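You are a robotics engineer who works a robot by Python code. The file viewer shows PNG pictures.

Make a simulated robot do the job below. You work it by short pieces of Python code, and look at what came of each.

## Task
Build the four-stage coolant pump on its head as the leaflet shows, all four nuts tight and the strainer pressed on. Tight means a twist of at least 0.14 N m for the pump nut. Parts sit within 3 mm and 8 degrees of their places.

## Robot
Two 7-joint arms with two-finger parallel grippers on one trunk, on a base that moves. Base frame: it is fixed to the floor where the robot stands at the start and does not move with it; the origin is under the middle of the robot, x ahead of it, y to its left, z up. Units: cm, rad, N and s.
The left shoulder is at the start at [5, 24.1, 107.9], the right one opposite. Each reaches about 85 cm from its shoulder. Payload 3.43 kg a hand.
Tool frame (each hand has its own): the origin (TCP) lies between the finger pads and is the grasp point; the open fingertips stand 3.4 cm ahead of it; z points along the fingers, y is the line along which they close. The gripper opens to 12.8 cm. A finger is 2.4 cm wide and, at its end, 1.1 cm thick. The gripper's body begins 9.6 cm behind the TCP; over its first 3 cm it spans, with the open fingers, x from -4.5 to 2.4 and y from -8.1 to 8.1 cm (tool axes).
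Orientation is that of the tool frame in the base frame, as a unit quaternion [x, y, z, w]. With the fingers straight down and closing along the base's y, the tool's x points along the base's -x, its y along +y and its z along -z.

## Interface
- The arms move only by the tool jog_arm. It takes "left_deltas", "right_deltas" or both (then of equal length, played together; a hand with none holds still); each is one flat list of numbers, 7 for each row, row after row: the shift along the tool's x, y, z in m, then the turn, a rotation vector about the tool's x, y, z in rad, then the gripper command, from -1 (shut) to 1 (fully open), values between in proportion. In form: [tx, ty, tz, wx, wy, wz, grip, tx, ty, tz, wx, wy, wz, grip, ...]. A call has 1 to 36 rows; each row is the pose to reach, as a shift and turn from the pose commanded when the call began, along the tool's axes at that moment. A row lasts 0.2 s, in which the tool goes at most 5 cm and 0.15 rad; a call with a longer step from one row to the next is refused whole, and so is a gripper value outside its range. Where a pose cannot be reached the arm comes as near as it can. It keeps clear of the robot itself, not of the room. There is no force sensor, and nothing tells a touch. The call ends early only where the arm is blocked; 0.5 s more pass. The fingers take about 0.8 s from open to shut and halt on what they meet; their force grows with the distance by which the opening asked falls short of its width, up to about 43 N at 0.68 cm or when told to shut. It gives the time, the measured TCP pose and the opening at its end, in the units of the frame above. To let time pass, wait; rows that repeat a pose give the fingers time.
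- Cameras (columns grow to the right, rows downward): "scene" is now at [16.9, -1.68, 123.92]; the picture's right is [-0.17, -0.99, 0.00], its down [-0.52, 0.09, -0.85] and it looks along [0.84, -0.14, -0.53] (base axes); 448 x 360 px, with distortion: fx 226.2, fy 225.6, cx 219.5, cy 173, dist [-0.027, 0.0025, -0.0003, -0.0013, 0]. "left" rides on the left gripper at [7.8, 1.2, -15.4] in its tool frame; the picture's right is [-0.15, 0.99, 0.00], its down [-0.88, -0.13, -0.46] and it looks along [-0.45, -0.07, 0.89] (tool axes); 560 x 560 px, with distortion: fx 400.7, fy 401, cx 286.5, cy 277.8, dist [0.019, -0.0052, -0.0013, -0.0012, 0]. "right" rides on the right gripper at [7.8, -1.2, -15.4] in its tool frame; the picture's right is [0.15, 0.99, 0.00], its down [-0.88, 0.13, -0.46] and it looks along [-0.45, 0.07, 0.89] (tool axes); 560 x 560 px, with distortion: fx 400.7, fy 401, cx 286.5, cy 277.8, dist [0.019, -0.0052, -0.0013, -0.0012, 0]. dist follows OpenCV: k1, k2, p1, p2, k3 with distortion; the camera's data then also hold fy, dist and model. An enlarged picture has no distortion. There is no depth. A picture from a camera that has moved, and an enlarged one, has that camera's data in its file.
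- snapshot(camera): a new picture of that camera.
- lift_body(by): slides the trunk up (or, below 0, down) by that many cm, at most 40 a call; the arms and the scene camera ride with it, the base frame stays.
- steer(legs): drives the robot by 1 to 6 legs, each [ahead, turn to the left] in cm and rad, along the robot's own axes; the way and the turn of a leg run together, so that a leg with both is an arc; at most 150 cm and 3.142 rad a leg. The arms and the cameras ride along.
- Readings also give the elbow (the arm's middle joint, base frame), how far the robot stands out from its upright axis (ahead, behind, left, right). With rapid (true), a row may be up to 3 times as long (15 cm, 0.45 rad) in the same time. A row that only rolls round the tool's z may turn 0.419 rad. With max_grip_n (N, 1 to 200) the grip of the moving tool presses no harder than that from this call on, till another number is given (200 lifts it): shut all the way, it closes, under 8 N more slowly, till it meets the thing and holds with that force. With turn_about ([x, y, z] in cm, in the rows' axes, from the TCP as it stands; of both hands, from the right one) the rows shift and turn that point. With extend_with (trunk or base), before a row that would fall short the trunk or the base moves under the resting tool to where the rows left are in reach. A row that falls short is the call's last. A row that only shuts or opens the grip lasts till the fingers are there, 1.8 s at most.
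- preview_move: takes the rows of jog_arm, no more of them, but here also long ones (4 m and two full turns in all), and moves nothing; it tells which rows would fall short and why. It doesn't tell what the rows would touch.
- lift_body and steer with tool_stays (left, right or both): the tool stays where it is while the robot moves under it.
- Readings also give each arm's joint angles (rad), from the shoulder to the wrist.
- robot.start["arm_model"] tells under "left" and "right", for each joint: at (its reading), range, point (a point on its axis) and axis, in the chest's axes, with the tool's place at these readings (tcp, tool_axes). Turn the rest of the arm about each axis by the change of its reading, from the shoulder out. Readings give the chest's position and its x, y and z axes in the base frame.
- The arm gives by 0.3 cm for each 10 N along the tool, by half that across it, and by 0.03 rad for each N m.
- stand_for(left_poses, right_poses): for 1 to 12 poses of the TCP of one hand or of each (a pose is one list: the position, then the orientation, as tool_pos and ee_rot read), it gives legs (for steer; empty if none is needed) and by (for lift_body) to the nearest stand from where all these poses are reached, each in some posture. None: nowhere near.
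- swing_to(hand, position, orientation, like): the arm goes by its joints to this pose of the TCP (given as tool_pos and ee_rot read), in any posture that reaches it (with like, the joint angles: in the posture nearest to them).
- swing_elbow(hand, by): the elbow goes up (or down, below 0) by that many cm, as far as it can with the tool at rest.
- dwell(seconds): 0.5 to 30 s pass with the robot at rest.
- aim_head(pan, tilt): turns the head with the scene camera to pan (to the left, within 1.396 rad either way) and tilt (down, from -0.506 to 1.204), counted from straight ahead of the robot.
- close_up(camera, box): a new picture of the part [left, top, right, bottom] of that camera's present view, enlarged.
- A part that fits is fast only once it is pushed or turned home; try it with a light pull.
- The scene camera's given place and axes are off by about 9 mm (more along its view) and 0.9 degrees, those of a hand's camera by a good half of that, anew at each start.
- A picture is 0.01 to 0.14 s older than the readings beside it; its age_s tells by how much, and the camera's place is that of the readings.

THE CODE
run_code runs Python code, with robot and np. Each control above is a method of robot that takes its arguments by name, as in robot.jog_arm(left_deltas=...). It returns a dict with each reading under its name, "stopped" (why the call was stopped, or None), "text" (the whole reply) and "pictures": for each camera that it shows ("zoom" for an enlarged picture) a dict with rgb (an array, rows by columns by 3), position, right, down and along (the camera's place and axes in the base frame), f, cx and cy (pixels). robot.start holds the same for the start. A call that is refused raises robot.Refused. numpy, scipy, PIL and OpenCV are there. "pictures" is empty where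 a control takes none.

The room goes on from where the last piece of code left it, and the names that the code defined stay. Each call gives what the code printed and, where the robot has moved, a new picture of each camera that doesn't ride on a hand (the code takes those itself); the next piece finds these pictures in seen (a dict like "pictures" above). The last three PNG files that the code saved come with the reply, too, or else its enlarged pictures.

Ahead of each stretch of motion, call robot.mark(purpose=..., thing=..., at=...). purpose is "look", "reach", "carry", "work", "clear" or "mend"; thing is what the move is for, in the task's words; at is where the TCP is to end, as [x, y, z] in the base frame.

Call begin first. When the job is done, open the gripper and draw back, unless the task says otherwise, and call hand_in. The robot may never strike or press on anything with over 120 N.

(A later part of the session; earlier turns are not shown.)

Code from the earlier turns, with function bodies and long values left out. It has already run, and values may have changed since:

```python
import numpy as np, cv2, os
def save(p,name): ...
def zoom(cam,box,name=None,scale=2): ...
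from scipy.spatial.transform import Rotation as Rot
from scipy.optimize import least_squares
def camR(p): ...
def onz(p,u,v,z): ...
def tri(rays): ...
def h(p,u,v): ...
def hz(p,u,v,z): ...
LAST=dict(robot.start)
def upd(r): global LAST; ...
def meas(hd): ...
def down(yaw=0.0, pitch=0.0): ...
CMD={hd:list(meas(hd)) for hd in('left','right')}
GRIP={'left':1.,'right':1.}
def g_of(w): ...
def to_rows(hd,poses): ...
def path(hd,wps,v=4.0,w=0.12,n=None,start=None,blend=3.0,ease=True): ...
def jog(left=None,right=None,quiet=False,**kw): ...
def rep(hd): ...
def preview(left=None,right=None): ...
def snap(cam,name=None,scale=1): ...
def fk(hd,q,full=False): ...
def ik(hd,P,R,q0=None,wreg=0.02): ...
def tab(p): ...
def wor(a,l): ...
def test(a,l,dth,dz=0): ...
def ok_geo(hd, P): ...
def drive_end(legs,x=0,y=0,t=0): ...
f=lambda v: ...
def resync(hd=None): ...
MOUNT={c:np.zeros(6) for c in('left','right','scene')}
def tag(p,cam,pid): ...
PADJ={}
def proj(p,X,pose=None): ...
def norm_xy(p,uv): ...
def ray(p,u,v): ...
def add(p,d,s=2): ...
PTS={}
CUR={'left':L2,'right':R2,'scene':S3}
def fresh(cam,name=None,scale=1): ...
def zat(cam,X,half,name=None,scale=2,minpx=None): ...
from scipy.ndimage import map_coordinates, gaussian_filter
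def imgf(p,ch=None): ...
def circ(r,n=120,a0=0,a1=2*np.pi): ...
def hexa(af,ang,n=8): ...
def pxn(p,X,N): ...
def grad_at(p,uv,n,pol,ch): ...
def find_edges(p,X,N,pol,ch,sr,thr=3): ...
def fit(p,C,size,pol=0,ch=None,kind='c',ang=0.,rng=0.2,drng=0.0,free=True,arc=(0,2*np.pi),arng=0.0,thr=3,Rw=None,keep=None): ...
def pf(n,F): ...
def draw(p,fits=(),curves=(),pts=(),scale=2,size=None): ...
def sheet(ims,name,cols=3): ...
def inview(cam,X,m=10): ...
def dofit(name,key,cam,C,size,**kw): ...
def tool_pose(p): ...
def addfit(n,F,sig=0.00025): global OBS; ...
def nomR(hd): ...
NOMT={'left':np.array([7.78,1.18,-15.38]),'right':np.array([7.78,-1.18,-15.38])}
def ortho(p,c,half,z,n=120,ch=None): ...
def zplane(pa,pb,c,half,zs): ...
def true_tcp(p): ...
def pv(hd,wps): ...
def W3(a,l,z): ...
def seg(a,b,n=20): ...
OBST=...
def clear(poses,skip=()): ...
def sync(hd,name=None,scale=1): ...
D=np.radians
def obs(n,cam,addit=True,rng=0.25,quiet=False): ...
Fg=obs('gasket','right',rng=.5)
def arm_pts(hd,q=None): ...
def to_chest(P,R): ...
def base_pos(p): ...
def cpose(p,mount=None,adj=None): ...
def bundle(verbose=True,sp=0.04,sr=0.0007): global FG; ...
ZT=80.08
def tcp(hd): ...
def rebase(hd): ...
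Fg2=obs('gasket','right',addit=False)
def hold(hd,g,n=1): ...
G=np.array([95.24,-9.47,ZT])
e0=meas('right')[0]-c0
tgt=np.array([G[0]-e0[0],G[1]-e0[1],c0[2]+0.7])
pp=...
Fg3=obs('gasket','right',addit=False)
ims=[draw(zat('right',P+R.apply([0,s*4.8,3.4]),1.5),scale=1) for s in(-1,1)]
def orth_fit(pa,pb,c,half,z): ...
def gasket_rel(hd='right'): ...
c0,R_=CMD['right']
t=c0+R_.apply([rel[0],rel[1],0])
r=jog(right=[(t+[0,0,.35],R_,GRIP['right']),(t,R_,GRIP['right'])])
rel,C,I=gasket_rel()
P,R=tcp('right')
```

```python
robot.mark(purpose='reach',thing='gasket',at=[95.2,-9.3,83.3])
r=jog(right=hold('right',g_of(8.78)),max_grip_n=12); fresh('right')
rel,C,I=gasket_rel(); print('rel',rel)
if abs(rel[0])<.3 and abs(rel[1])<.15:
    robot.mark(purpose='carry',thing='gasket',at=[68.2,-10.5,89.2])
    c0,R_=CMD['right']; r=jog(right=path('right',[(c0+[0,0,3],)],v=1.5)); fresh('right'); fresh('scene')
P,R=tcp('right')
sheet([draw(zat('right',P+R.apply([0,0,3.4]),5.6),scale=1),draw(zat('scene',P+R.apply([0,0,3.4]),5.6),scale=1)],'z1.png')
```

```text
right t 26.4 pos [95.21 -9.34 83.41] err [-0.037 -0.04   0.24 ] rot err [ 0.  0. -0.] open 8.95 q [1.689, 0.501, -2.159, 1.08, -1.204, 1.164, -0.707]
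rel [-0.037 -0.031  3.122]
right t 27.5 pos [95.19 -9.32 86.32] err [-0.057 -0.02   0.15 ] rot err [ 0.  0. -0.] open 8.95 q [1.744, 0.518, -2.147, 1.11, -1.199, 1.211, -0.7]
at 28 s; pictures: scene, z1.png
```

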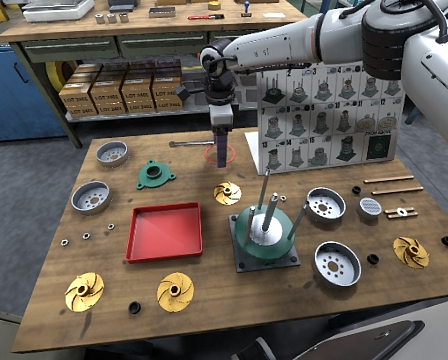

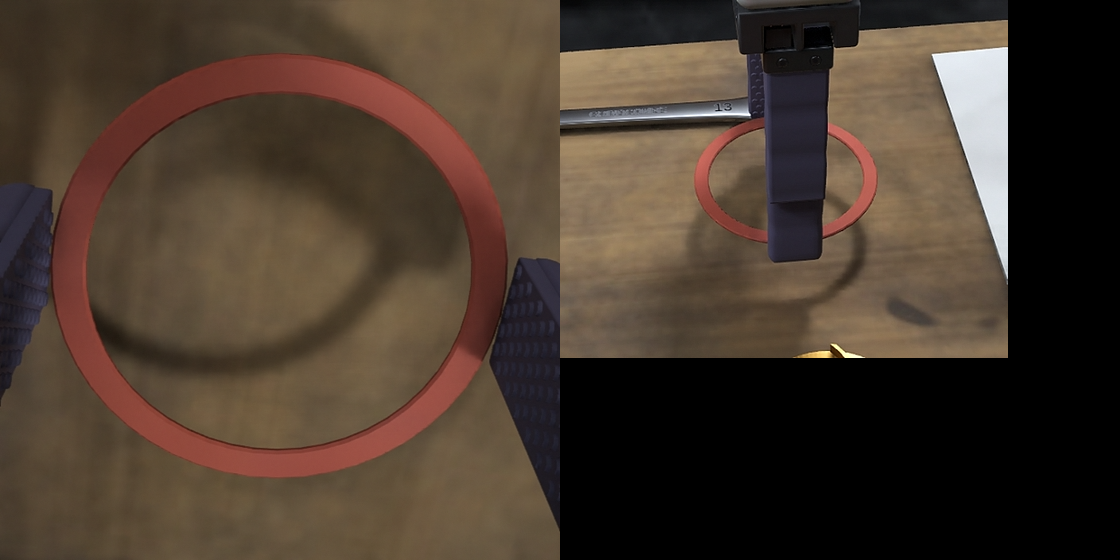

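```python
def drift(hd,k=0.4):
    """pull the tracked command towards the (noisy) readings; call at rest in free air after fresh(hd)"""
    P,R=tcp(hd); Pc,_=true_tcp(CUR[hd]); e=(P+Pc)/2-CMD[hd][0]; w=(R*CMD[hd][1].inv()).as_rotvec()
    CMD[hd]=[CMD[hd][0]+k*e,Rot.from_rotvec(k*w)*CMD[hd][1]]; return e,w
WMIX=0.6; bundle(1,sp=0.055,sr=0.001)
PC=PTS['shaft'][:2].copy()
print(drift('right',.7))
c0,R_=CMD['right']; YG=D(-132.1)
pp=path('right',[(W3(39,7.6,98),down(D(-106))),(W3(26,4,104.2),down(D(-122))),(np.r_[PC,104.0],down(YG)),(np.r_[PC,103.0],None)],v=3.0)
print(len(pp),clear(pp)); preview(right=pp)
r=jog(right=pp); fresh('right','z1.png',2); fresh('scene'); print(drift('right'))
```

```text
cost 48.9 fine 0.29 finger 0.89 [1.176 0.129 3.39 ] maxadj [0.049 0.04  0.033 1.19  0.433 0.759] shaft [ 68.233 -10.499  97.723]
left [ 0.012 -0.133  0.243  0.634 -8.131 -4.548] sd [0.033 0.038 0.098 1.456 1.384 1.106]
right [-0.351 -0.048 -0.446 -1.268 -1.91  -3.599] sd [0.027 0.032 0.102 1.152 1.136 0.952]
scene [-1.009 -0.999  1.415 -2.209 -5.469  4.58 ] sd [0.062 0.064 0.094 0.89  0.923 0.954]
(array([-0.056, -0.008,  0.127]), array([ 0.001, -0.001,  0.   ]))
15 {'board': (4.27, 'body', 6), 'rods': (1.84, 'fing-', 14)}
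every row is in reach
right t 30.9 pos [ 68.25 -10.69 103.1 ] err [ 0.017 -0.191  0.1  ] rot err [ 0.004 -0.     0.003] open 8.95 q [2.461, 0.998, -2.142, 2.29, -1.094, 1.447, 0.468]
(array([-0.029, -0.184,  0.177]), array([ 0.004, -0.   ,  0.002]))
at 31 s; pictures: scene, z1.png
```

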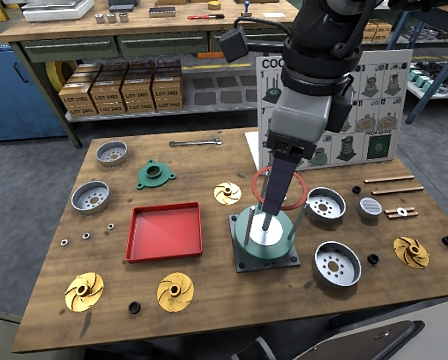

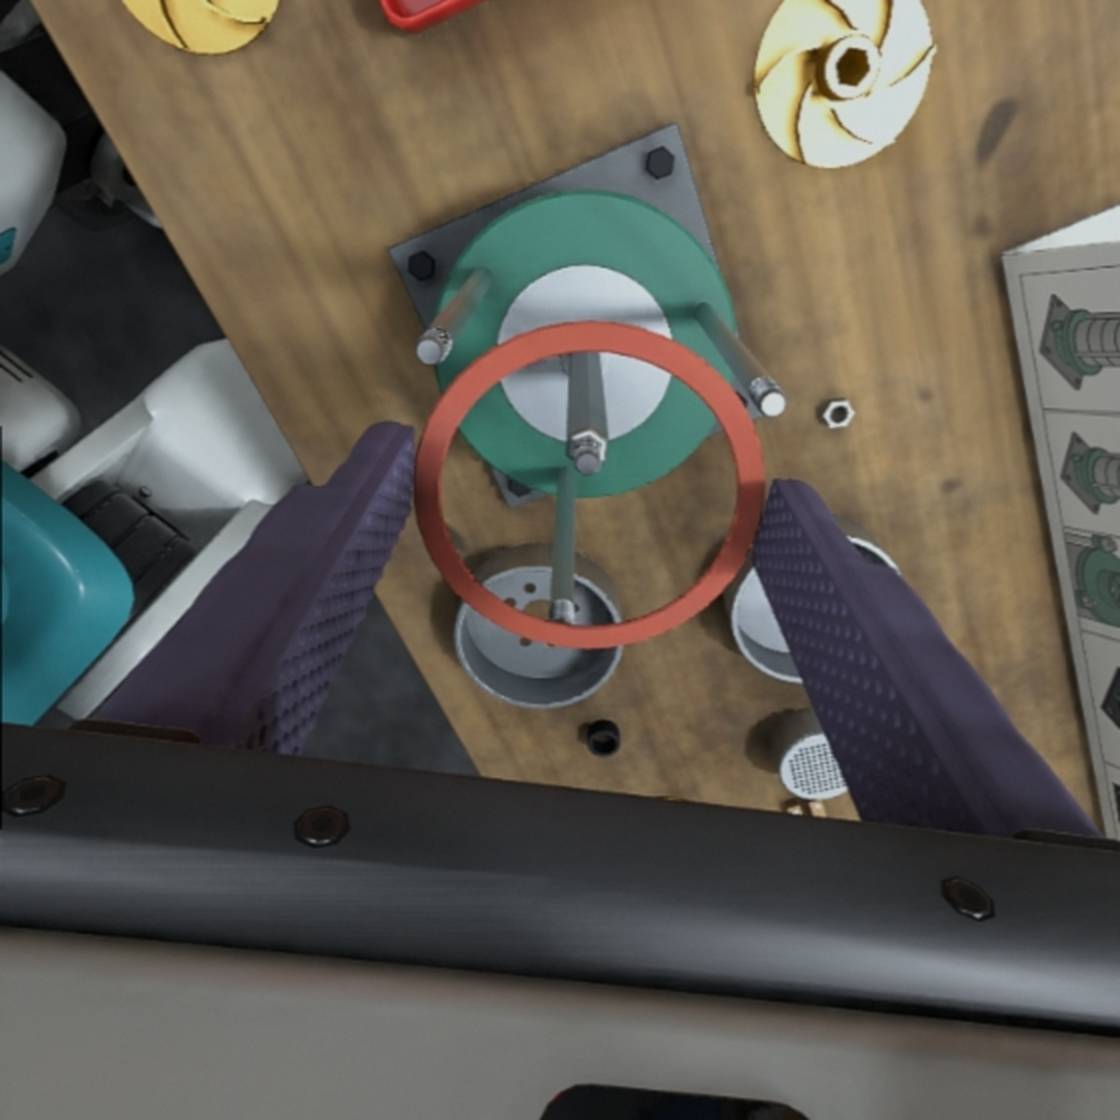

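```python
def locate(cam,names,rng=0.3,show=None,sp=0.07,sr=0.0015,keep=False,minn=.7):
    p=CUR[cam]; PADJ.pop(p['pid'],None); ob=[]; Fs=[]
    for n in names:
        if not inview(cam,PTS[n]): continue
        F=obs(n,cam,addit=False,rng=rng,quiet=True); Fs.append(F)
        if F['n']>=minn and F['rms']<.45:
            ob.append((n,norm_xy(F['p'],proj(F['p'],F['C'])[0])[0]))
            if keep: addfit(n,F)
    def f(a):
        o,R=cpose(p,adj={p['pid']:a}); res=[]
        for n,q in ob: Y=(PTS[n]-o)@R; res+=list((Y[:2]/Y[2]-q)/0.0004)
        return np.r_[res,a[:3]/sp,a[3:]/sr]
    r=least_squares(f,np.zeros(6),loss='soft_l1',f_scale=1.5); PADJ[p['pid']]=r.x
    print('locate',p['pid'],[(n,round(float(np.linalg.norm(r.fun[2*i:2*i+2])),1)) for i,(n,_) in enumerate(ob)],r.x*[1,1,1,1e3,1e3,1e3])
    if show: sheet([draw(F['p'],[F],scale=1,size=280) for F in Fs],show,6)
    return Fs
def tool_from_cam(hd):
    p=CUR[hd]; o,R=cpose(p); m=MOUNT[hd]; R0=R@Rot.from_rotvec(m[3:]).as_matrix().T; Rt=R0@nomR(hd).T
    return o-R0@m[:3]-Rt@NOMT[hd],Rot.from_matrix(Rt)
def fit3d(items,C,Rw=None,tilt=True,iters=(4,2.5,1.5),prior=None):
    """rigid fit of coaxial circles. items: (picture,radius,dz,pol,ch[,keep]). Returns centre, rotvec(tilt), fits"""
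    x=np.r_[C,0,0] if Rw is None else np.r_[C,Rw[:2]]
    for sr in iters:
        data=[]
        for it in items:
            p,r_,dz,pol,ch=it[:5]; X,N=circ(r_); X=X+[0,0,dz]
            if len(it)>5: m=it[5](X); X,N=X[m],N[m]
            Rm=Rot.from_rotvec([x[3],x[4],0]); E,n,ok=find_edges(p,Rm.apply(X)+x[:3],N,pol,ch,sr); data.append((p,X[ok],E[ok],n[ok],cpose(p),len(X)))
        def f(y):
            Rm=Rot.from_rotvec([y[3],y[4],0]); res=[((proj(p,Rm.apply(X)+y[:3],ps)-E)*n).sum(1) for p,X,E,n,ps,_ in data if len(X)]
            res.append(y[3:]*(1 if tilt else 1e5))
            if prior is not None: res.append([(y[2]-prior[0])/prior[1]])
            return np.concatenate(res)
        r=least_squares(f,x,loss='cauchy',f_scale=.5); x=r.x
    Rm=Rot.from_rotvec([x[3],x[4],0]); out=[]; k=0
    for p,X,E,n,ps,nn in data:
        e=r.fun[k:k+len(X)]; k+=len(X); inl=np.abs(e)<1; out.append(dict(p=p,X=Rm.apply(X)+x[:3],E=E[inl],n=round(inl.sum()/nn,2),mean=round(float(np.median(e)),2) if len(e) else 9))
    print('fit3d',x[:3],'tilt deg',np.degrees(x[3:]),[(o['n'],o['mean']) for o in out]); return x[:3],x[3:],out
Fs=locate('right',['rodFL','rodB','shaft','spig','nut4','impC','chCrim'],show='z1.png',keep=True,minn=.55)
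bundle(1,sp=0.055,sr=0.001); PC=PTS['shaft'][:2].copy()
P,R=tool_from_cam('right'); print('tool',P,(R*down(YG).inv()).as_rotvec(),'cmd',CMD['right'][0])
Cg=P+R.apply([-.04,-.03,3.13]); zg=zat('right',Cg,5.2); zs=zat('scene',Cg,5.5)
Cg,tl,o=fit3d([(zg,4.5,0,-1,'red'),(zg,3.78,0,1,'red')],Cg,iters=(8,4,2)); print('offset',Cg[:2]-PC,R.inv().apply(Cg-P))
sheet([draw(zg,o,scale=1),draw(zs,curves=[circ(4.5)[0]+Cg],scale=1)],'z2.png')
```

```text
locate R25 [('rodFL', 0.6), ('rodB', 1.1), ('shaft', 0.3), ('spig', 0.4), ('nut4', 0.7), ('impC', 1.1), ('chCrim', 0.3)] [-0.057 -0.005 -0.013  3.449 -1.656  1.742]
cost 53.2 fine 0.30 finger 0.86 [1.175 0.125 3.388] maxadj [0.066 0.043 0.028 1.549 0.573 1.393] shaft [ 68.236 -10.509  97.706]
left [ 0.024 -0.133  0.257  0.67  -8.667 -4.384] sd [0.032 0.037 0.086 1.405 1.356 1.098]
right [-0.352 -0.016 -0.435  0.251 -1.872 -4.011] sd [0.019 0.026 0.087 0.782 0.803 0.887]
scene [-1.046 -0.999  1.413 -2.38  -4.628  4.773] sd [0.057 0.065 0.084 0.825 0.877 0.945]
tool [ 68.211 -10.637 103.123] [ 0.005 -0.001  0.003] cmd [ 68.221 -10.573 103.071]
fit3d [ 68.15  -10.656  99.901] tilt deg [-0.003  0.322] [(np.float64(0.91), 0.06), (np.float64(0.99), 0.0)]
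offset [-0.086 -0.147] [-0.069 -0.023  3.222]
at 31 s; pictures: z1.png, z2.png
```

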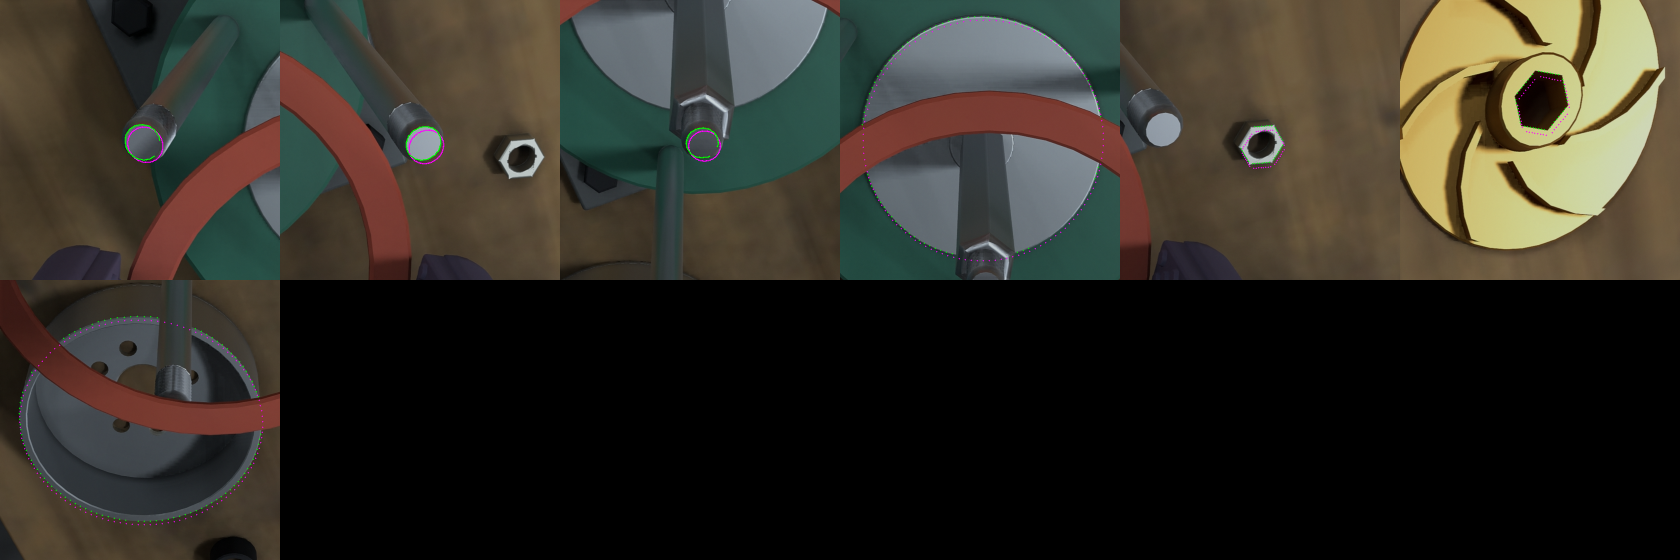

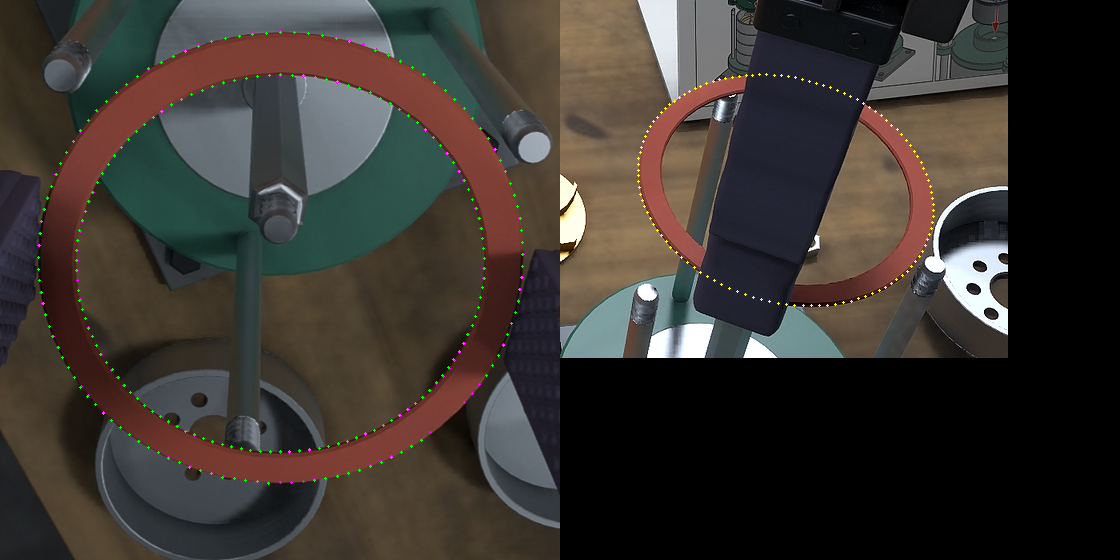

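```python
def adopt(hd,kr=0.5):
    """take the camera-located tool pose as the tracked command's true place"""
    P,R=tool_from_cam(hd); w=(R*CMD[hd][1].inv()).as_rotvec(); CMD[hd]=[P,Rot.from_rotvec(kr*w)*CMD[hd][1]]
adopt('right'); OBST['rods']=np.concatenate([seg(np.r_[PTS[k][:2],85],PTS[k],25) for k in('rodB','rodFL','rodFR','shaft')])
off=Cg-CMD['right'][0]; t=np.r_[PC-off[:2],89.05]
pp=path('right',[(np.r_[t[:2],102.2],down(YG)),(t,)],v=2.2,blend=.3); print(len(pp),clear(pp))
r=jog(right=pp); fresh('right'); fresh('scene')
Fs=locate('right',['spig','impC','nut4','chCrim','chDrim'],minn=.55)
P,R=tool_from_cam('right'); print('tool',P,(R*down(YG).inv()).as_rotvec(),'cmd',CMD['right'][0])
Cg=P+R.apply([-.07,-.02,3.22]); zg=zat('right',Cg,5.2); zs=zat('scene',Cg,5.5)
Cg,tl,o=fit3d([(zg,4.5,0,-1,'red'),(zg,3.78,0,1,'red')],Cg,iters=(8,4,2)); print('offset',Cg[:2]-PC,R.inv().apply(Cg-P))
sheet([draw(zg,o,scale=1),draw(zs,curves=[circ(4.5)[0]+Cg],scale=1),draw(zat('scene',PTS['rodFL'],4),scale=1)],'z2.png')
```

```text
8 {'board': (13.23, 'fing+', 7), 'rods': (0.33, 'body', 7)}
right t 32.9 pos [ 68.32 -10.56  88.91] err [ 0.023 -0.07  -0.14 ] rot err [-0.003  0.003 -0.009] open 8.95 q [1.976, 1.005, -2.164, 2.347, -1.585, 1.251, 0.632]
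locate R27 [('nut4', 0.2)] [-0.067  0.04  -0.038  0.723  0.722 -0.377]
tool [ 68.258 -10.467  88.849] [-0.003  0.004 -0.006] cmd [ 68.297 -10.49   89.05 ]
fit3d [ 68.178 -10.516  85.608] tilt deg [-0.911  0.731] [(np.float64(0.91), -0.2), (np.float64(0.78), 0.24)]
offset [-0.059 -0.007] [-0.074 -0.021  3.241]
at 33 s; pictures: scene, z2.png
```

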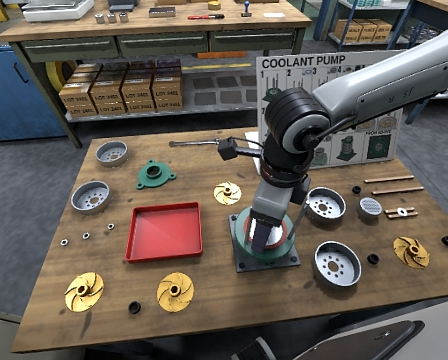

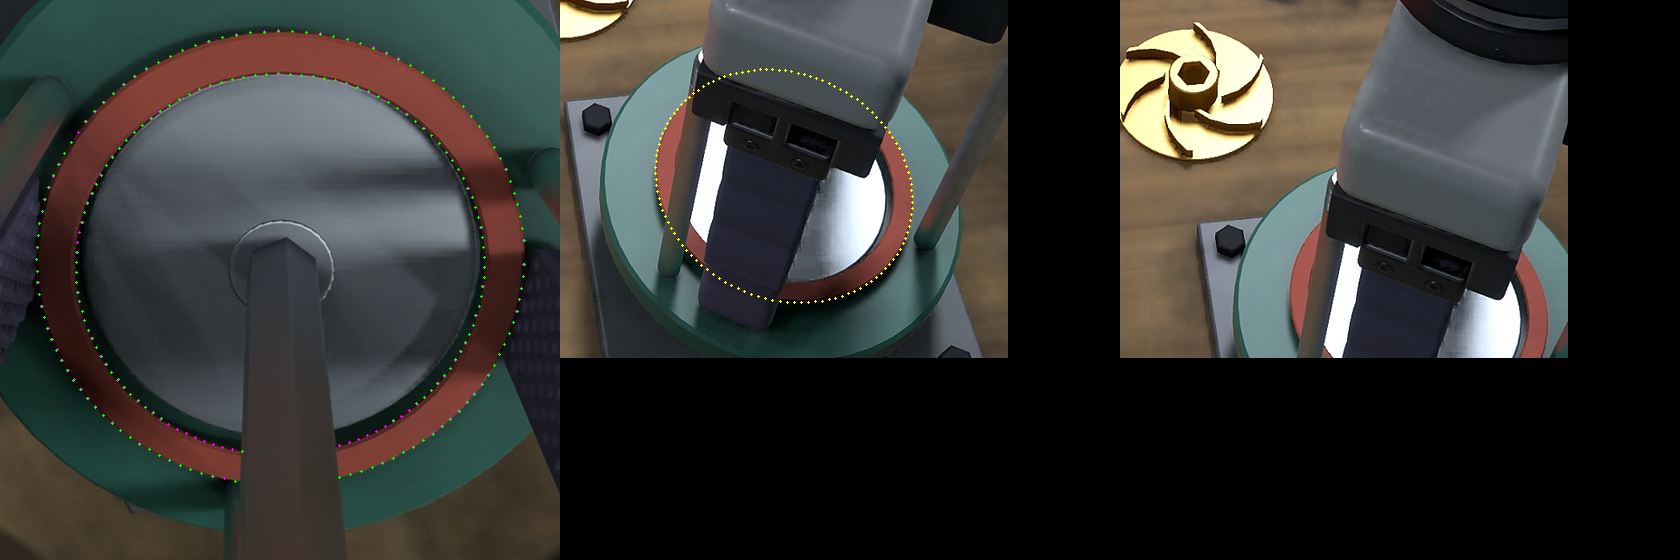

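```python
Fc=fit(zg,np.r_[PC,85.25],.99,pol=-1,rng=.25,keep=lambda X:R.inv().apply(X)[:,0]>-.6); pf('collar',Fc)
Fsp=fit(zg,np.r_[PC,85.2],3.66,pol=-1,rng=.2,drng=.04,thr=1.5,keep=lambda X:R.inv().apply(X)[:,0]<1.0); pf('spig',Fsp)
Fh=fit(zg,np.r_[PC,85.0],6.2,pol=0,rng=.2,drng=.2,thr=1.5,keep=lambda X:R.inv().apply(X)[:,0]<-3); pf('head',Fh)
print(Cg, PTS['spig'])
sheet([draw(zg,[Fc,Fsp],scale=2)],'z2.png')
```

```text
collar    R27 [ 68.213 -10.515  85.25 ] size 0.995 ang 0.0 n 0.84 rms 0.31
spig      R27 [ 68.24  -10.498  85.2  ] size 3.702 ang 0.0 n 0.68 rms 0.29
head      R27 [ 68.248 -10.464  85.   ] size 6.383 ang 0.0 n 0.59 rms 0.30
[ 68.178 -10.516  85.608] [ 68.241 -10.509  85.204]
at 33 s; pictures: z2.png
```

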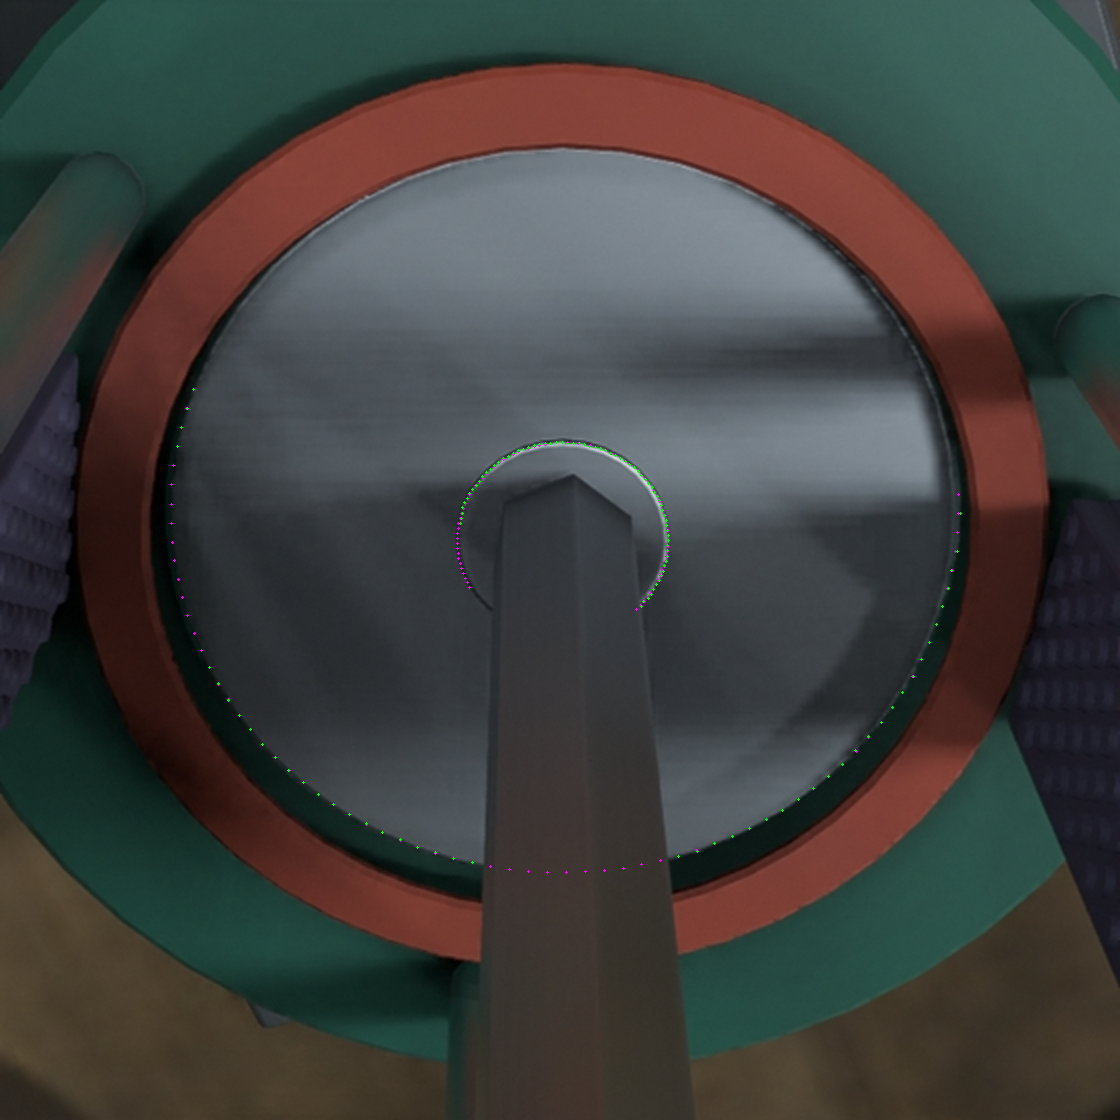

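```python
c0,R_=CMD['right']; t=c0+[.05,.01,0]
robot.mark(purpose='clear',thing='gasket',at=list(t))
r=jog(right=[(t,R_,GRIP['right'])]*2+[(t,R_,g_of(10.0))]); fresh('right'); fresh('scene')
zg=zat('right',np.r_[PC,85.2],5.2)
Cg,tl,o=fit3d([(zg,4.5,0,-1,'red'),(zg,3.78,0,1,'red')],np.r_[PC,85.15],iters=(10,4,2))
Fsp=fit(zg,np.r_[PC,Cg[2]+.05],3.68,pol=-1,rng=.2,drng=.04,thr=1.5); pf('spig',Fsp)
sheet([draw(zg,scale=2)],'z2.png')
```

```text
right t 33.7 pos [ 68.39 -10.52  88.82] err [ 0.043 -0.04  -0.23 ] rot err [-0.003  0.003 -0.004] open 10.05 q [1.977, 1.007, -2.164, 2.347, -1.585, 1.253, 0.628]
fit3d [ 68.332 -10.555  85.191] tilt deg [-0.149  0.19 ] [(np.float64(0.93), -0.15), (np.float64(0.82), 0.34)]
spig      R29 [ 68.335 -10.499  85.241] size 3.690 ang 0.0 n 0.91 rms 0.41
at 34 s; pictures: scene, z2.png
```

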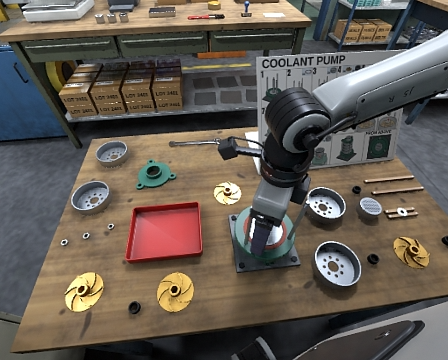

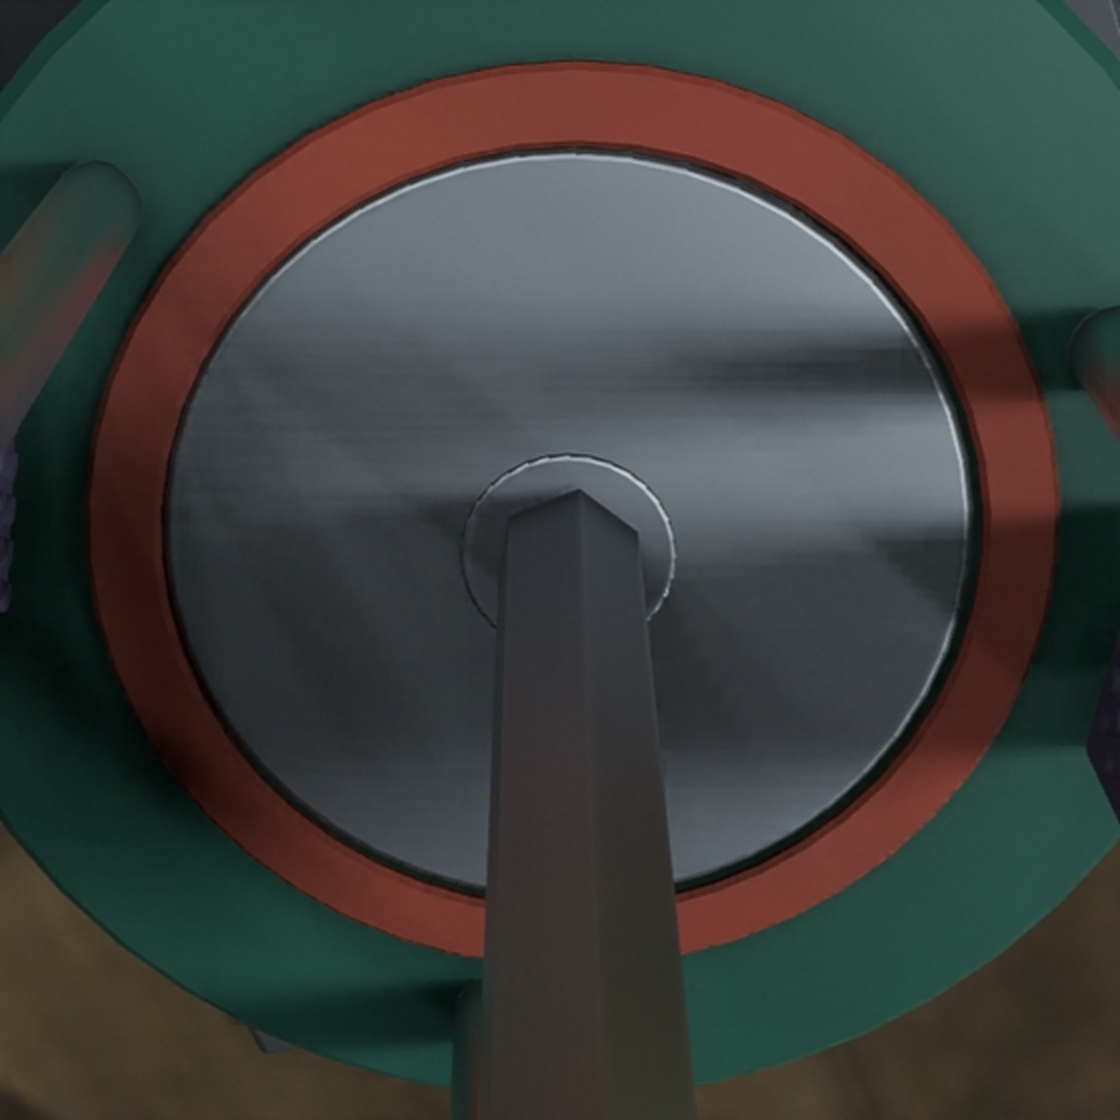

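```python
def pad(a,n): return list(a)+[a[-1]]*(n-len(a))
drift('right',.5); fresh('left'); drift('left',.7)
cD=PTS['chDrim']; c0,_=CMD['right']
pr=path('right',[(np.r_[c0[:2],103.6],None,g_of(10.2)),(np.r_[cD[:2],103.6],None,g_of(10.6)),(np.r_[cD[:2],84.45],None,None)],v=3.6,blend=2.2)
sA=PTS['slvA']; YL=D(-12.1)
pl=path('left',[(np.r_[sA[:2],97],down(YL),g_of(4.5)),(np.r_[sA[:2],87.5],None,g_of(3.6))],v=3.6)
print(len(pr),len(pl),clear(pr),clear(pl)); n=max(len(pr),len(pl)); preview(left=pad(pl,n),right=pad(pr,n))
robot.mark(purpose='reach',thing='chamber',at=[float(cD[0]),float(cD[1]),84.45])
r=jog(left=pl,right=pr,max_grip_n=20)
for c in CUR: fresh(c)
print(drift('left'),drift('right'))
Fd=obs('chDrim','right'); Fh=obs('chDh','right'); P,R=tcp('right'); print('chamber in tool',R.inv().apply(Fd['C']-P))
zl=zat('left',sA,1.6)
sheet([draw(Fd['p'],[Fd],scale=1),draw(zl,scale=1),draw(zat('scene',PTS['shaft']-[0,0,.8],1),scale=1)],'z1.png')
```

```text
17 14 {'board': (5.18, 'fing+', 16), 'rods': (1.32, 'fing-', 0)} {'board': (36.26, 'body', 13), 'rods': (14.79, 'body', 12)}
every row is in reach
left t 37.6 pos [62.7  18.14 87.34] err [-0.293  0.073 -0.16 ] rot err [ 0.002 -0.     0.001] open 5.62 q [2.021, 0.276, -2.175, 2.154, -1.421, 0.958, -1.84]
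right t 37.6 pos [ 70.77 -28.73  84.43] err [-0.209 -0.018 -0.02 ] rot err [-0.003 -0.001 -0.002] open 10.56 q [1.904, 1.62, -2.18, 2.164, -1.744, 1.356, -0.084]
(array([-0.234,  0.078, -0.192]), array([ 0.002,  0.001, -0.001])) (array([-0.178, -0.003, -0.028]), array([-0.001, -0.003, -0.001]))
chDrim    R33 [ 70.91  -28.704  82.841] size 4.479 ang 0.0 n 0.67 rms 0.35
chDh      R33 [ 70.915 -28.695  80.354] size 1.141 ang 0.0 n 0.68 rms 0.12
chamber in tool [0.115 0.081 1.589]
at 38 s; pictures: scene, z1.png
```

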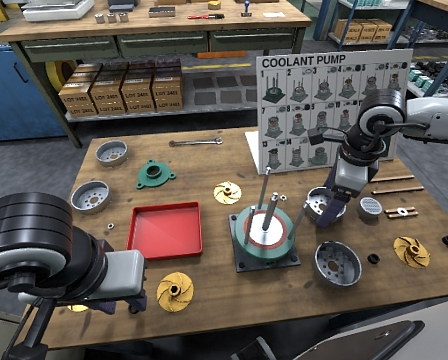

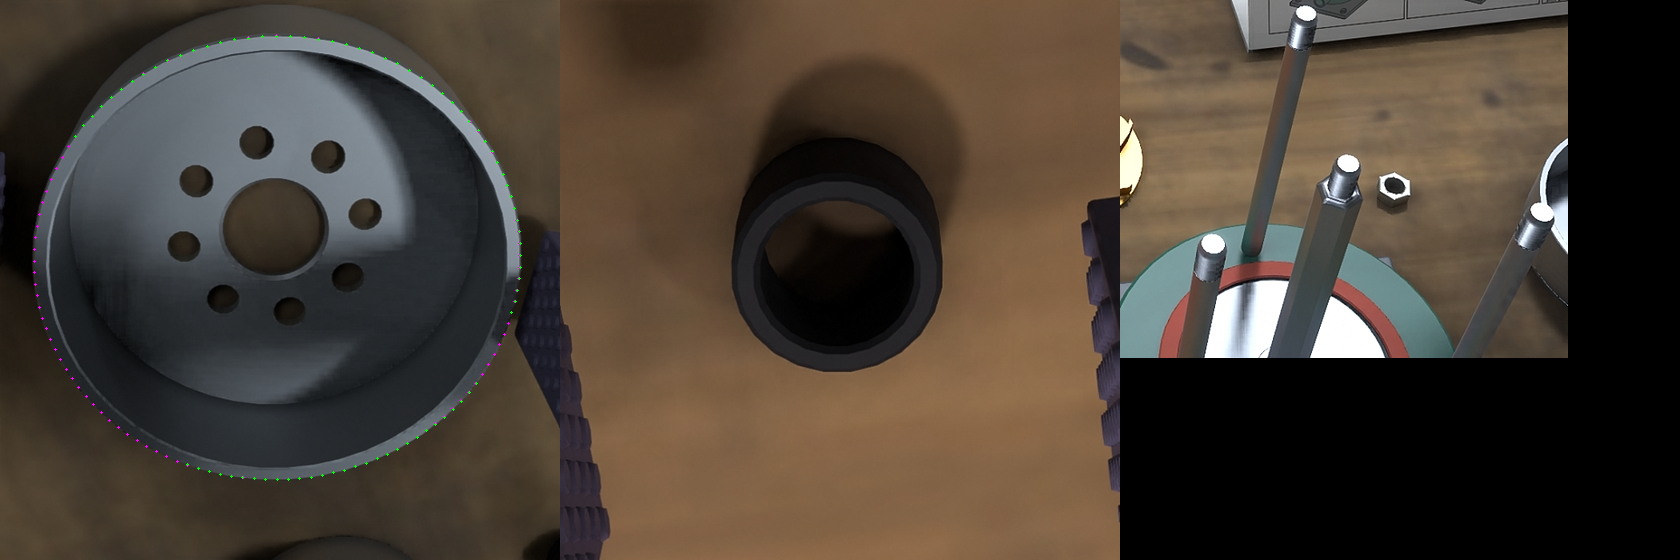

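```python
c0,R_=CMD['right']; t=c0+R_.apply([.1,.08,0])
r=jog(right=[(t,R_,g_of(8.6))]*3,max_grip_n=200)
if 8.7<LAST['right_opening']<9.1:
    robot.mark(purpose='carry',thing='chamber',at=[float(PC[0]),float(PC[1]),89.6])
    pr=path('right',[(np.r_[t[:2],104.5],),(np.r_[PC,104.3],down(YG)),(np.r_[PC,103.35],)],v=3.4,blend=4.0)
    print(len(pr),clear(pr)); r=jog(right=pr)
    fresh('right','z1.png',2); fresh('scene'); print(drift('right'))
```

```text
right t 39.4 pos [ 71.   -28.68  84.43] err [-0.034  0.013 -0.009] rot err [-0.002 -0.002  0.001] open 8.99 q [1.906, 1.616, -2.178, 2.161, -1.74, 1.354, -0.082]
14 {'board': (6.23, 'fing+', 0), 'rods': (2.12, 'fing-', 13)}
right t 42.5 pos [ 68.23 -10.57 103.48] err [-0.006 -0.061  0.13 ] rot err [-0.002 -0.001 -0.002] open 8.99 q [2.11, 1.056, -1.726, 2.279, -1.168, 1.644, 0.565]
(array([-0.008, -0.019,  0.105]), array([-0.003, -0.001, -0.002]))
at 43 s; pictures: scene, z1.png
```

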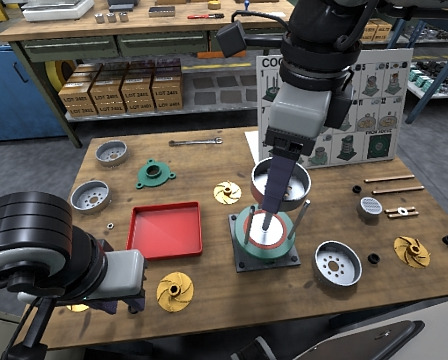

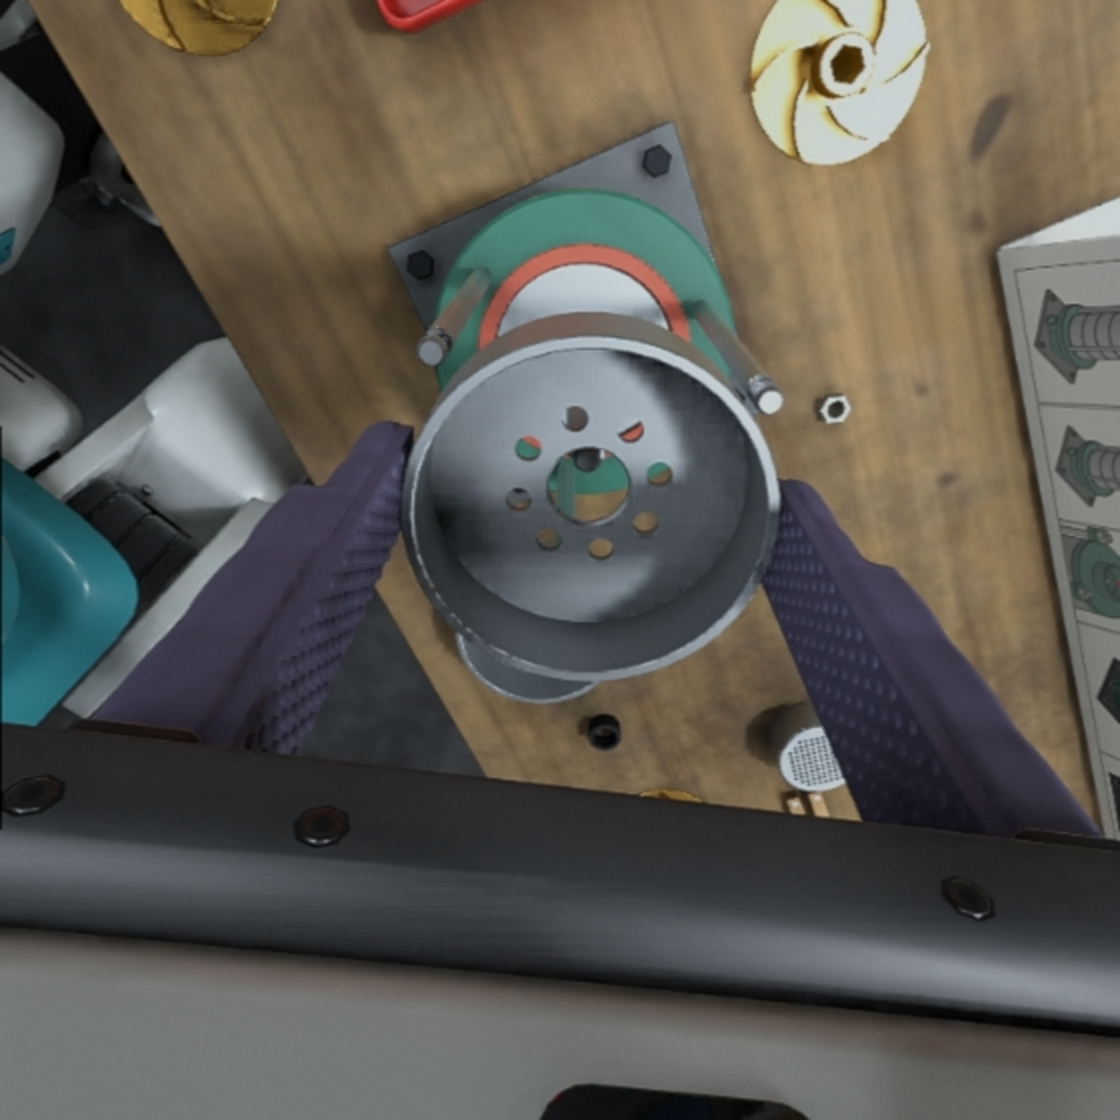

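```python
def chamber_held(hd,zr=1.6,use_scene=True,name='z1.png'):
    P,R=tool_from_cam(hd); C=P+R.apply([0,0,zr]); zh=zat(hd,C,5.1)
    F=fit(zh,C,4.475,pol=-1,rng=.3,free=False); C=F['C']
    items=[(zh,4.475,0,-1,None),(zh,1.135,-2.485,1,None)]
    if use_scene: zs=zat('scene',C-[0,0,1],5.5); items.append((zs,4.465,0,-1,None))
    C,tl,o=fit3d(items,C,iters=(6,3,2)); B=C+Rot.from_rotvec([*tl,0]).apply([0,0,-2.8])
    print('rim offset',C[:2]-PC,'bottom',B[:2]-PC,B[2].round(2),'in tool',R.inv().apply(C-P),'tool tilt',(R*CMD[hd][1].inv()).as_rotvec(),'tool-cmd',P-CMD[hd][0])
    sheet([draw(zh,o[:2],scale=1)]+([draw(zs,o[2:],scale=1)] if use_scene else []),name); return C,B
locate('right',['rodFL','rodB','nut4','impC','impB'],keep=True,minn=.55)
locate('scene',['rodFL','rodFR','impB','impC','impD','nut3','chCrim','chCh','chArim'],keep=True)
C,B=chamber_held('right')
```

```text
locate R35 [('rodFL', 0.2), ('rodB', 0.1), ('nut4', 0.2), ('impC', 0.2)] [ 0.004 -0.012 -0.008  0.691 -0.151 -0.132]
locate S36 [('rodFR', 0.3), ('impC', 0.5), ('impD', 0.2), ('nut3', 0.2), ('chCrim', 0.3), ('chCh', 0.4), ('chArim', 0.5)] [ 0.018 -0.005 -0.013 -0.237 -0.095  0.126]
fit3d [ 68.192 -10.562 101.909] tilt deg [ 0.215 -0.063] [(np.float64(0.77), 0.14), (np.float64(0.71), -0.06), (np.float64(0.74), 0.04)]
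rim offset [-0.045 -0.053] bottom [-0.041 -0.043] 99.11 in tool [-0.045 -0.018  1.537] tool tilt [-0.002 -0.001 -0.002] tool-cmd [ 0.    -0.02   0.054]
at 43 s; pictures: z1.png
```

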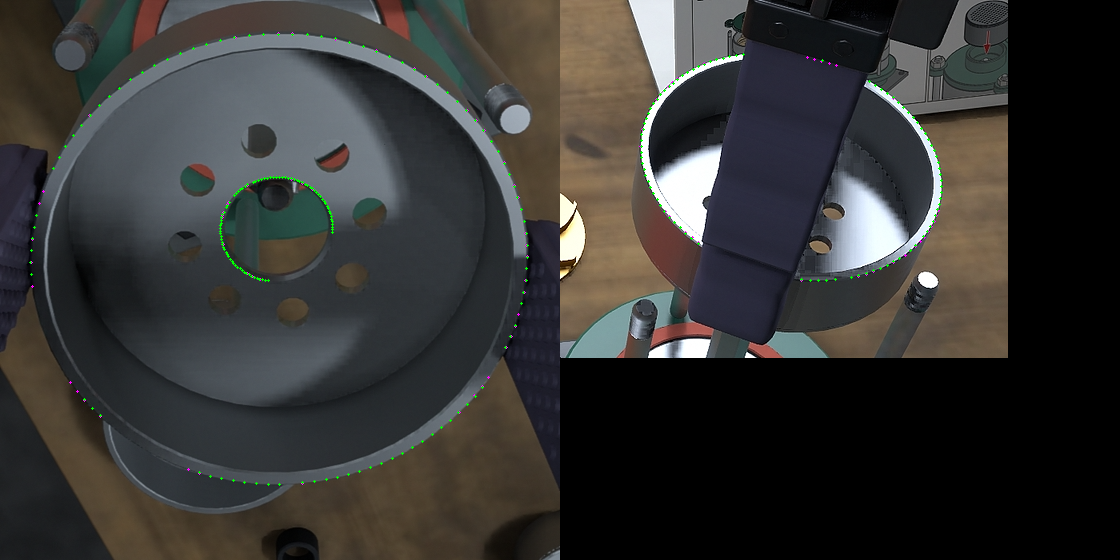

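```python
c0,R_=CMD['right']; d=np.r_[PC-B[:2],0]; t=c0+d+[0,0,85.22-B[2]]
pr=path('right',[(c0+d-[0,0,.6],),(t+[0,0,.5],)],v=2.4,blend=.3)+[(t,R_,GRIP['right'])]; print(len(pr),clear(pr))
r=jog(right=pr); fresh('right'); fresh('scene')
locate('right',['nut4','impC'],minn=.55)
locate('scene',['impC','impD','nut3','chCrim','chCh','chArim'])
C,B=chamber_held('right',1.54)
p=zat('right',np.r_[PC,85.3],1.6); F1=fit(p,np.r_[PC,85.22],.99,pol=-1,rng=.25,thr=1.5); pf('collar',F1); sheet([draw(p,[F1],scale=1)],'z2.png')
```

```text
9 {'board': (13.46, 'fing+', 8), 'rods': (0.76, 'body', 8)}
right t 44.6 pos [ 68.45 -10.29  89.66] err [0.176 0.184 0.157] rot err [-0.004  0.002 -0.001] open 8.99 q [1.824, 1.058, -1.953, 2.353, -1.595, 1.374, 0.623]
locate R37 [('nut4', 0.3), ('impC', 0.3)] [-0.081 -0.097 -0.02  -0.307  0.683 -1.733]
locate S38 [('impC', 0.4), ('impD', 0.3), ('nut3', 0.1), ('chCrim', 0.3), ('chCh', 0.5), ('chArim', 0.1)] [ 0.025  0.01  -0.016 -0.419  0.047  0.145]
fit3d [ 68.279 -10.449  88.079] tilt deg [ 0.588 -0.023] [(np.float64(0.68), 0.13), (np.float64(0.61), -0.02), (np.float64(0.51), 0.3)]
rim offset [0.043 0.06 ] bottom [0.044 0.089] 85.28 in tool [-0.035 -0.016  1.503] tool tilt [ 0.     0.    -0.001] tool-cmd [0.04  0.041 0.078]
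collar    R37 [ 68.224 -10.536  85.22 ] size 0.983 ang 0.0 n 0.67 rms 0.38
at 45 s; pictures: scene, z1.png, z2.png
```

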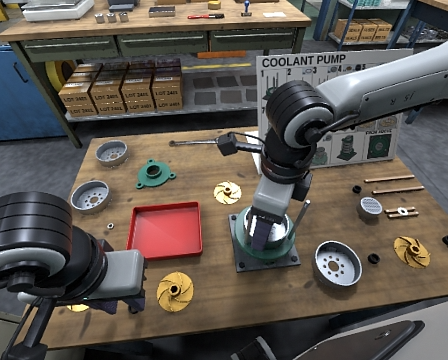

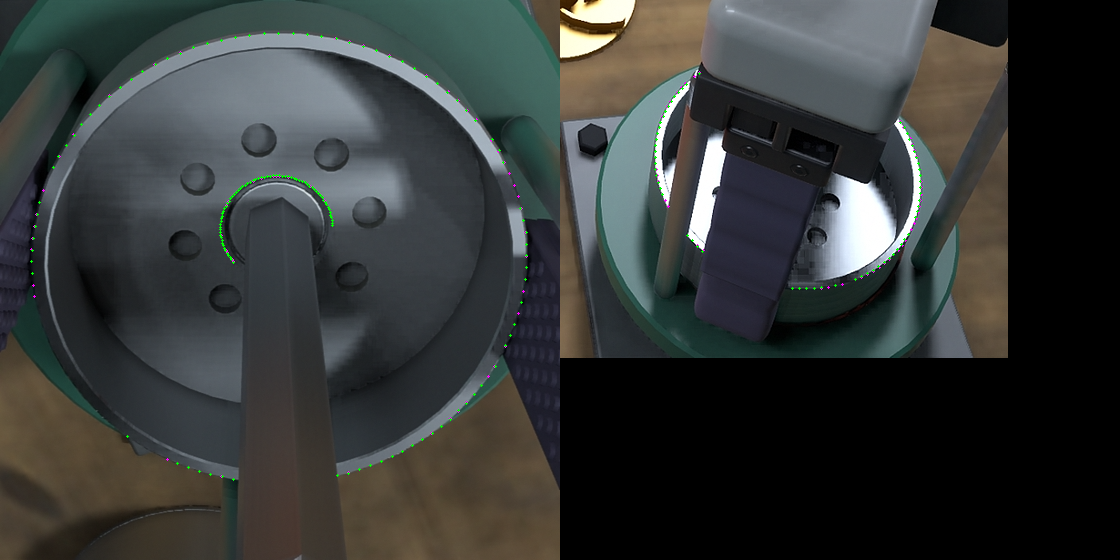

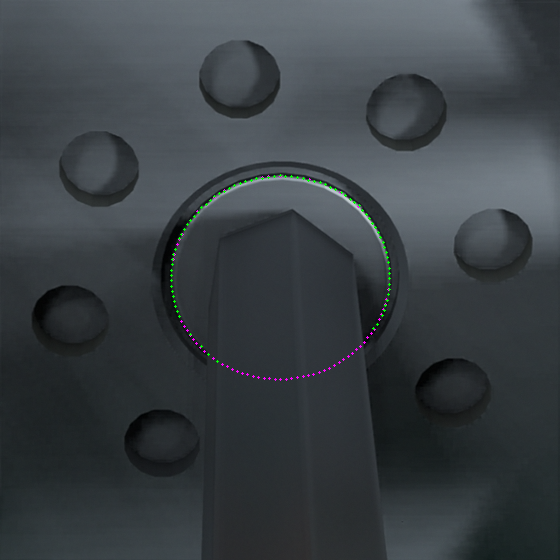

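```python
c0,R_=CMD['right']; t=c0+[-.05,-.10,0]
robot.mark(purpose='clear',thing='chamber',at=list(t))
r=jog(right=[(t,R_,GRIP['right']),(t-[0,0,.06],R_,GRIP['right']),(t-[0,0,.06],R_,g_of(10.0))]); fresh('right'); fresh('scene')
locate('right',['nut4','impC'],minn=.55)
locate('scene',['impC','impD','nut3','chCrim','chCh','chArim'])
C,B=chamber_held('right',1.5)
p=zat('right',np.r_[PC,85.3],1.6); F1=fit(p,np.r_[PC,85.22],.99,pol=-1,rng=.25,thr=1.5); pf('collar',F1); sheet([draw(p,[F1],scale=1)],'z2.png')
# the sleeve under the left hand
fresh('left'); print(LAST['left_opening'])
zl=zat('left',sA,1.6)
Fo=fit(zl,sA,1.0,pol=1,rng=.4,drng=.05,thr=1.5,keep=lambda X:CMD['left'][1].inv().apply(X)[:,0]<0.1); pf('outer',Fo)
Ft=fit(zl,Fo['C'],.94,pol=-1,rng=.1,drng=.04,thr=.8); pf('top outer',Ft)
Fi=fit(zl,Fo['C'],.8,pol=1,rng=.05,drng=.03,thr=.8); pf('top inner',Fi)
Fb=fit(zl,Fo['C']-[0,0,.07],.73,pol=1,rng=.05,drng=.03,thr=.8); pf('bore',Fb)
im=draw(zl,[Fo,Ft,Fb],scale=2); im=(np.sqrt(im/255.)*255).astype(np.uint8); sheet([im[200:850,250:900]],'z3.png')
```

```text
right t 45.4 pos [ 68.29 -10.35  89.47] err [0.066 0.224 0.027] rot err [-0.005 -0.    -0.001] open 9.98 q [1.822, 1.056, -1.957, 2.358, -1.604, 1.372, 0.63]
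locate R39 [('nut4', 0.2), ('impC', 0.1)] [-0.031 -0.031 -0.002 -0.101  0.27  -0.801]
locate S40 [('impC', 0.6), ('impD', 0.2), ('nut3', 0.3), ('chCrim', 0.4), ('chCh', 0.4), ('chArim', 0.4)] [ 0.018  0.004 -0.006 -0.293  0.003  0.134]
fit3d [ 68.297 -10.485  88.079] tilt deg [ 0.464 -0.237] [(np.float64(0.69), 0.02), (np.float64(0.59), 0.08), (np.float64(0.51), 0.12)]
rim offset [0.061 0.024] bottom [0.072 0.047] 85.28 in tool [0.012 0.066 1.361] tool tilt [-0.003 -0.003 -0.002] tool-cmd [ 0.011  0.131 -0.004]
collar    R39 [ 68.234 -10.517  85.22 ] size 0.980 ang 0.0 n 0.65 rms 0.38
3.62
outer     L41 [62.93  18.057 81.106] size 0.997 ang 0.0 n 1.0 rms 0.30
top outer L41 [62.952 18.049 81.106] size 0.941 ang 0.0 n 1.0 rms 0.28
top inner L41 [62.952 18.048 81.106] size 0.789 ang 0.0 n 1.0 rms 0.23
bore      L41 [62.956 18.047 81.036] size 0.729 ang 0.0 n 0.69 rms 0.23
at 45 s; pictures: scene, z1.png, z2.png, z3.png
```

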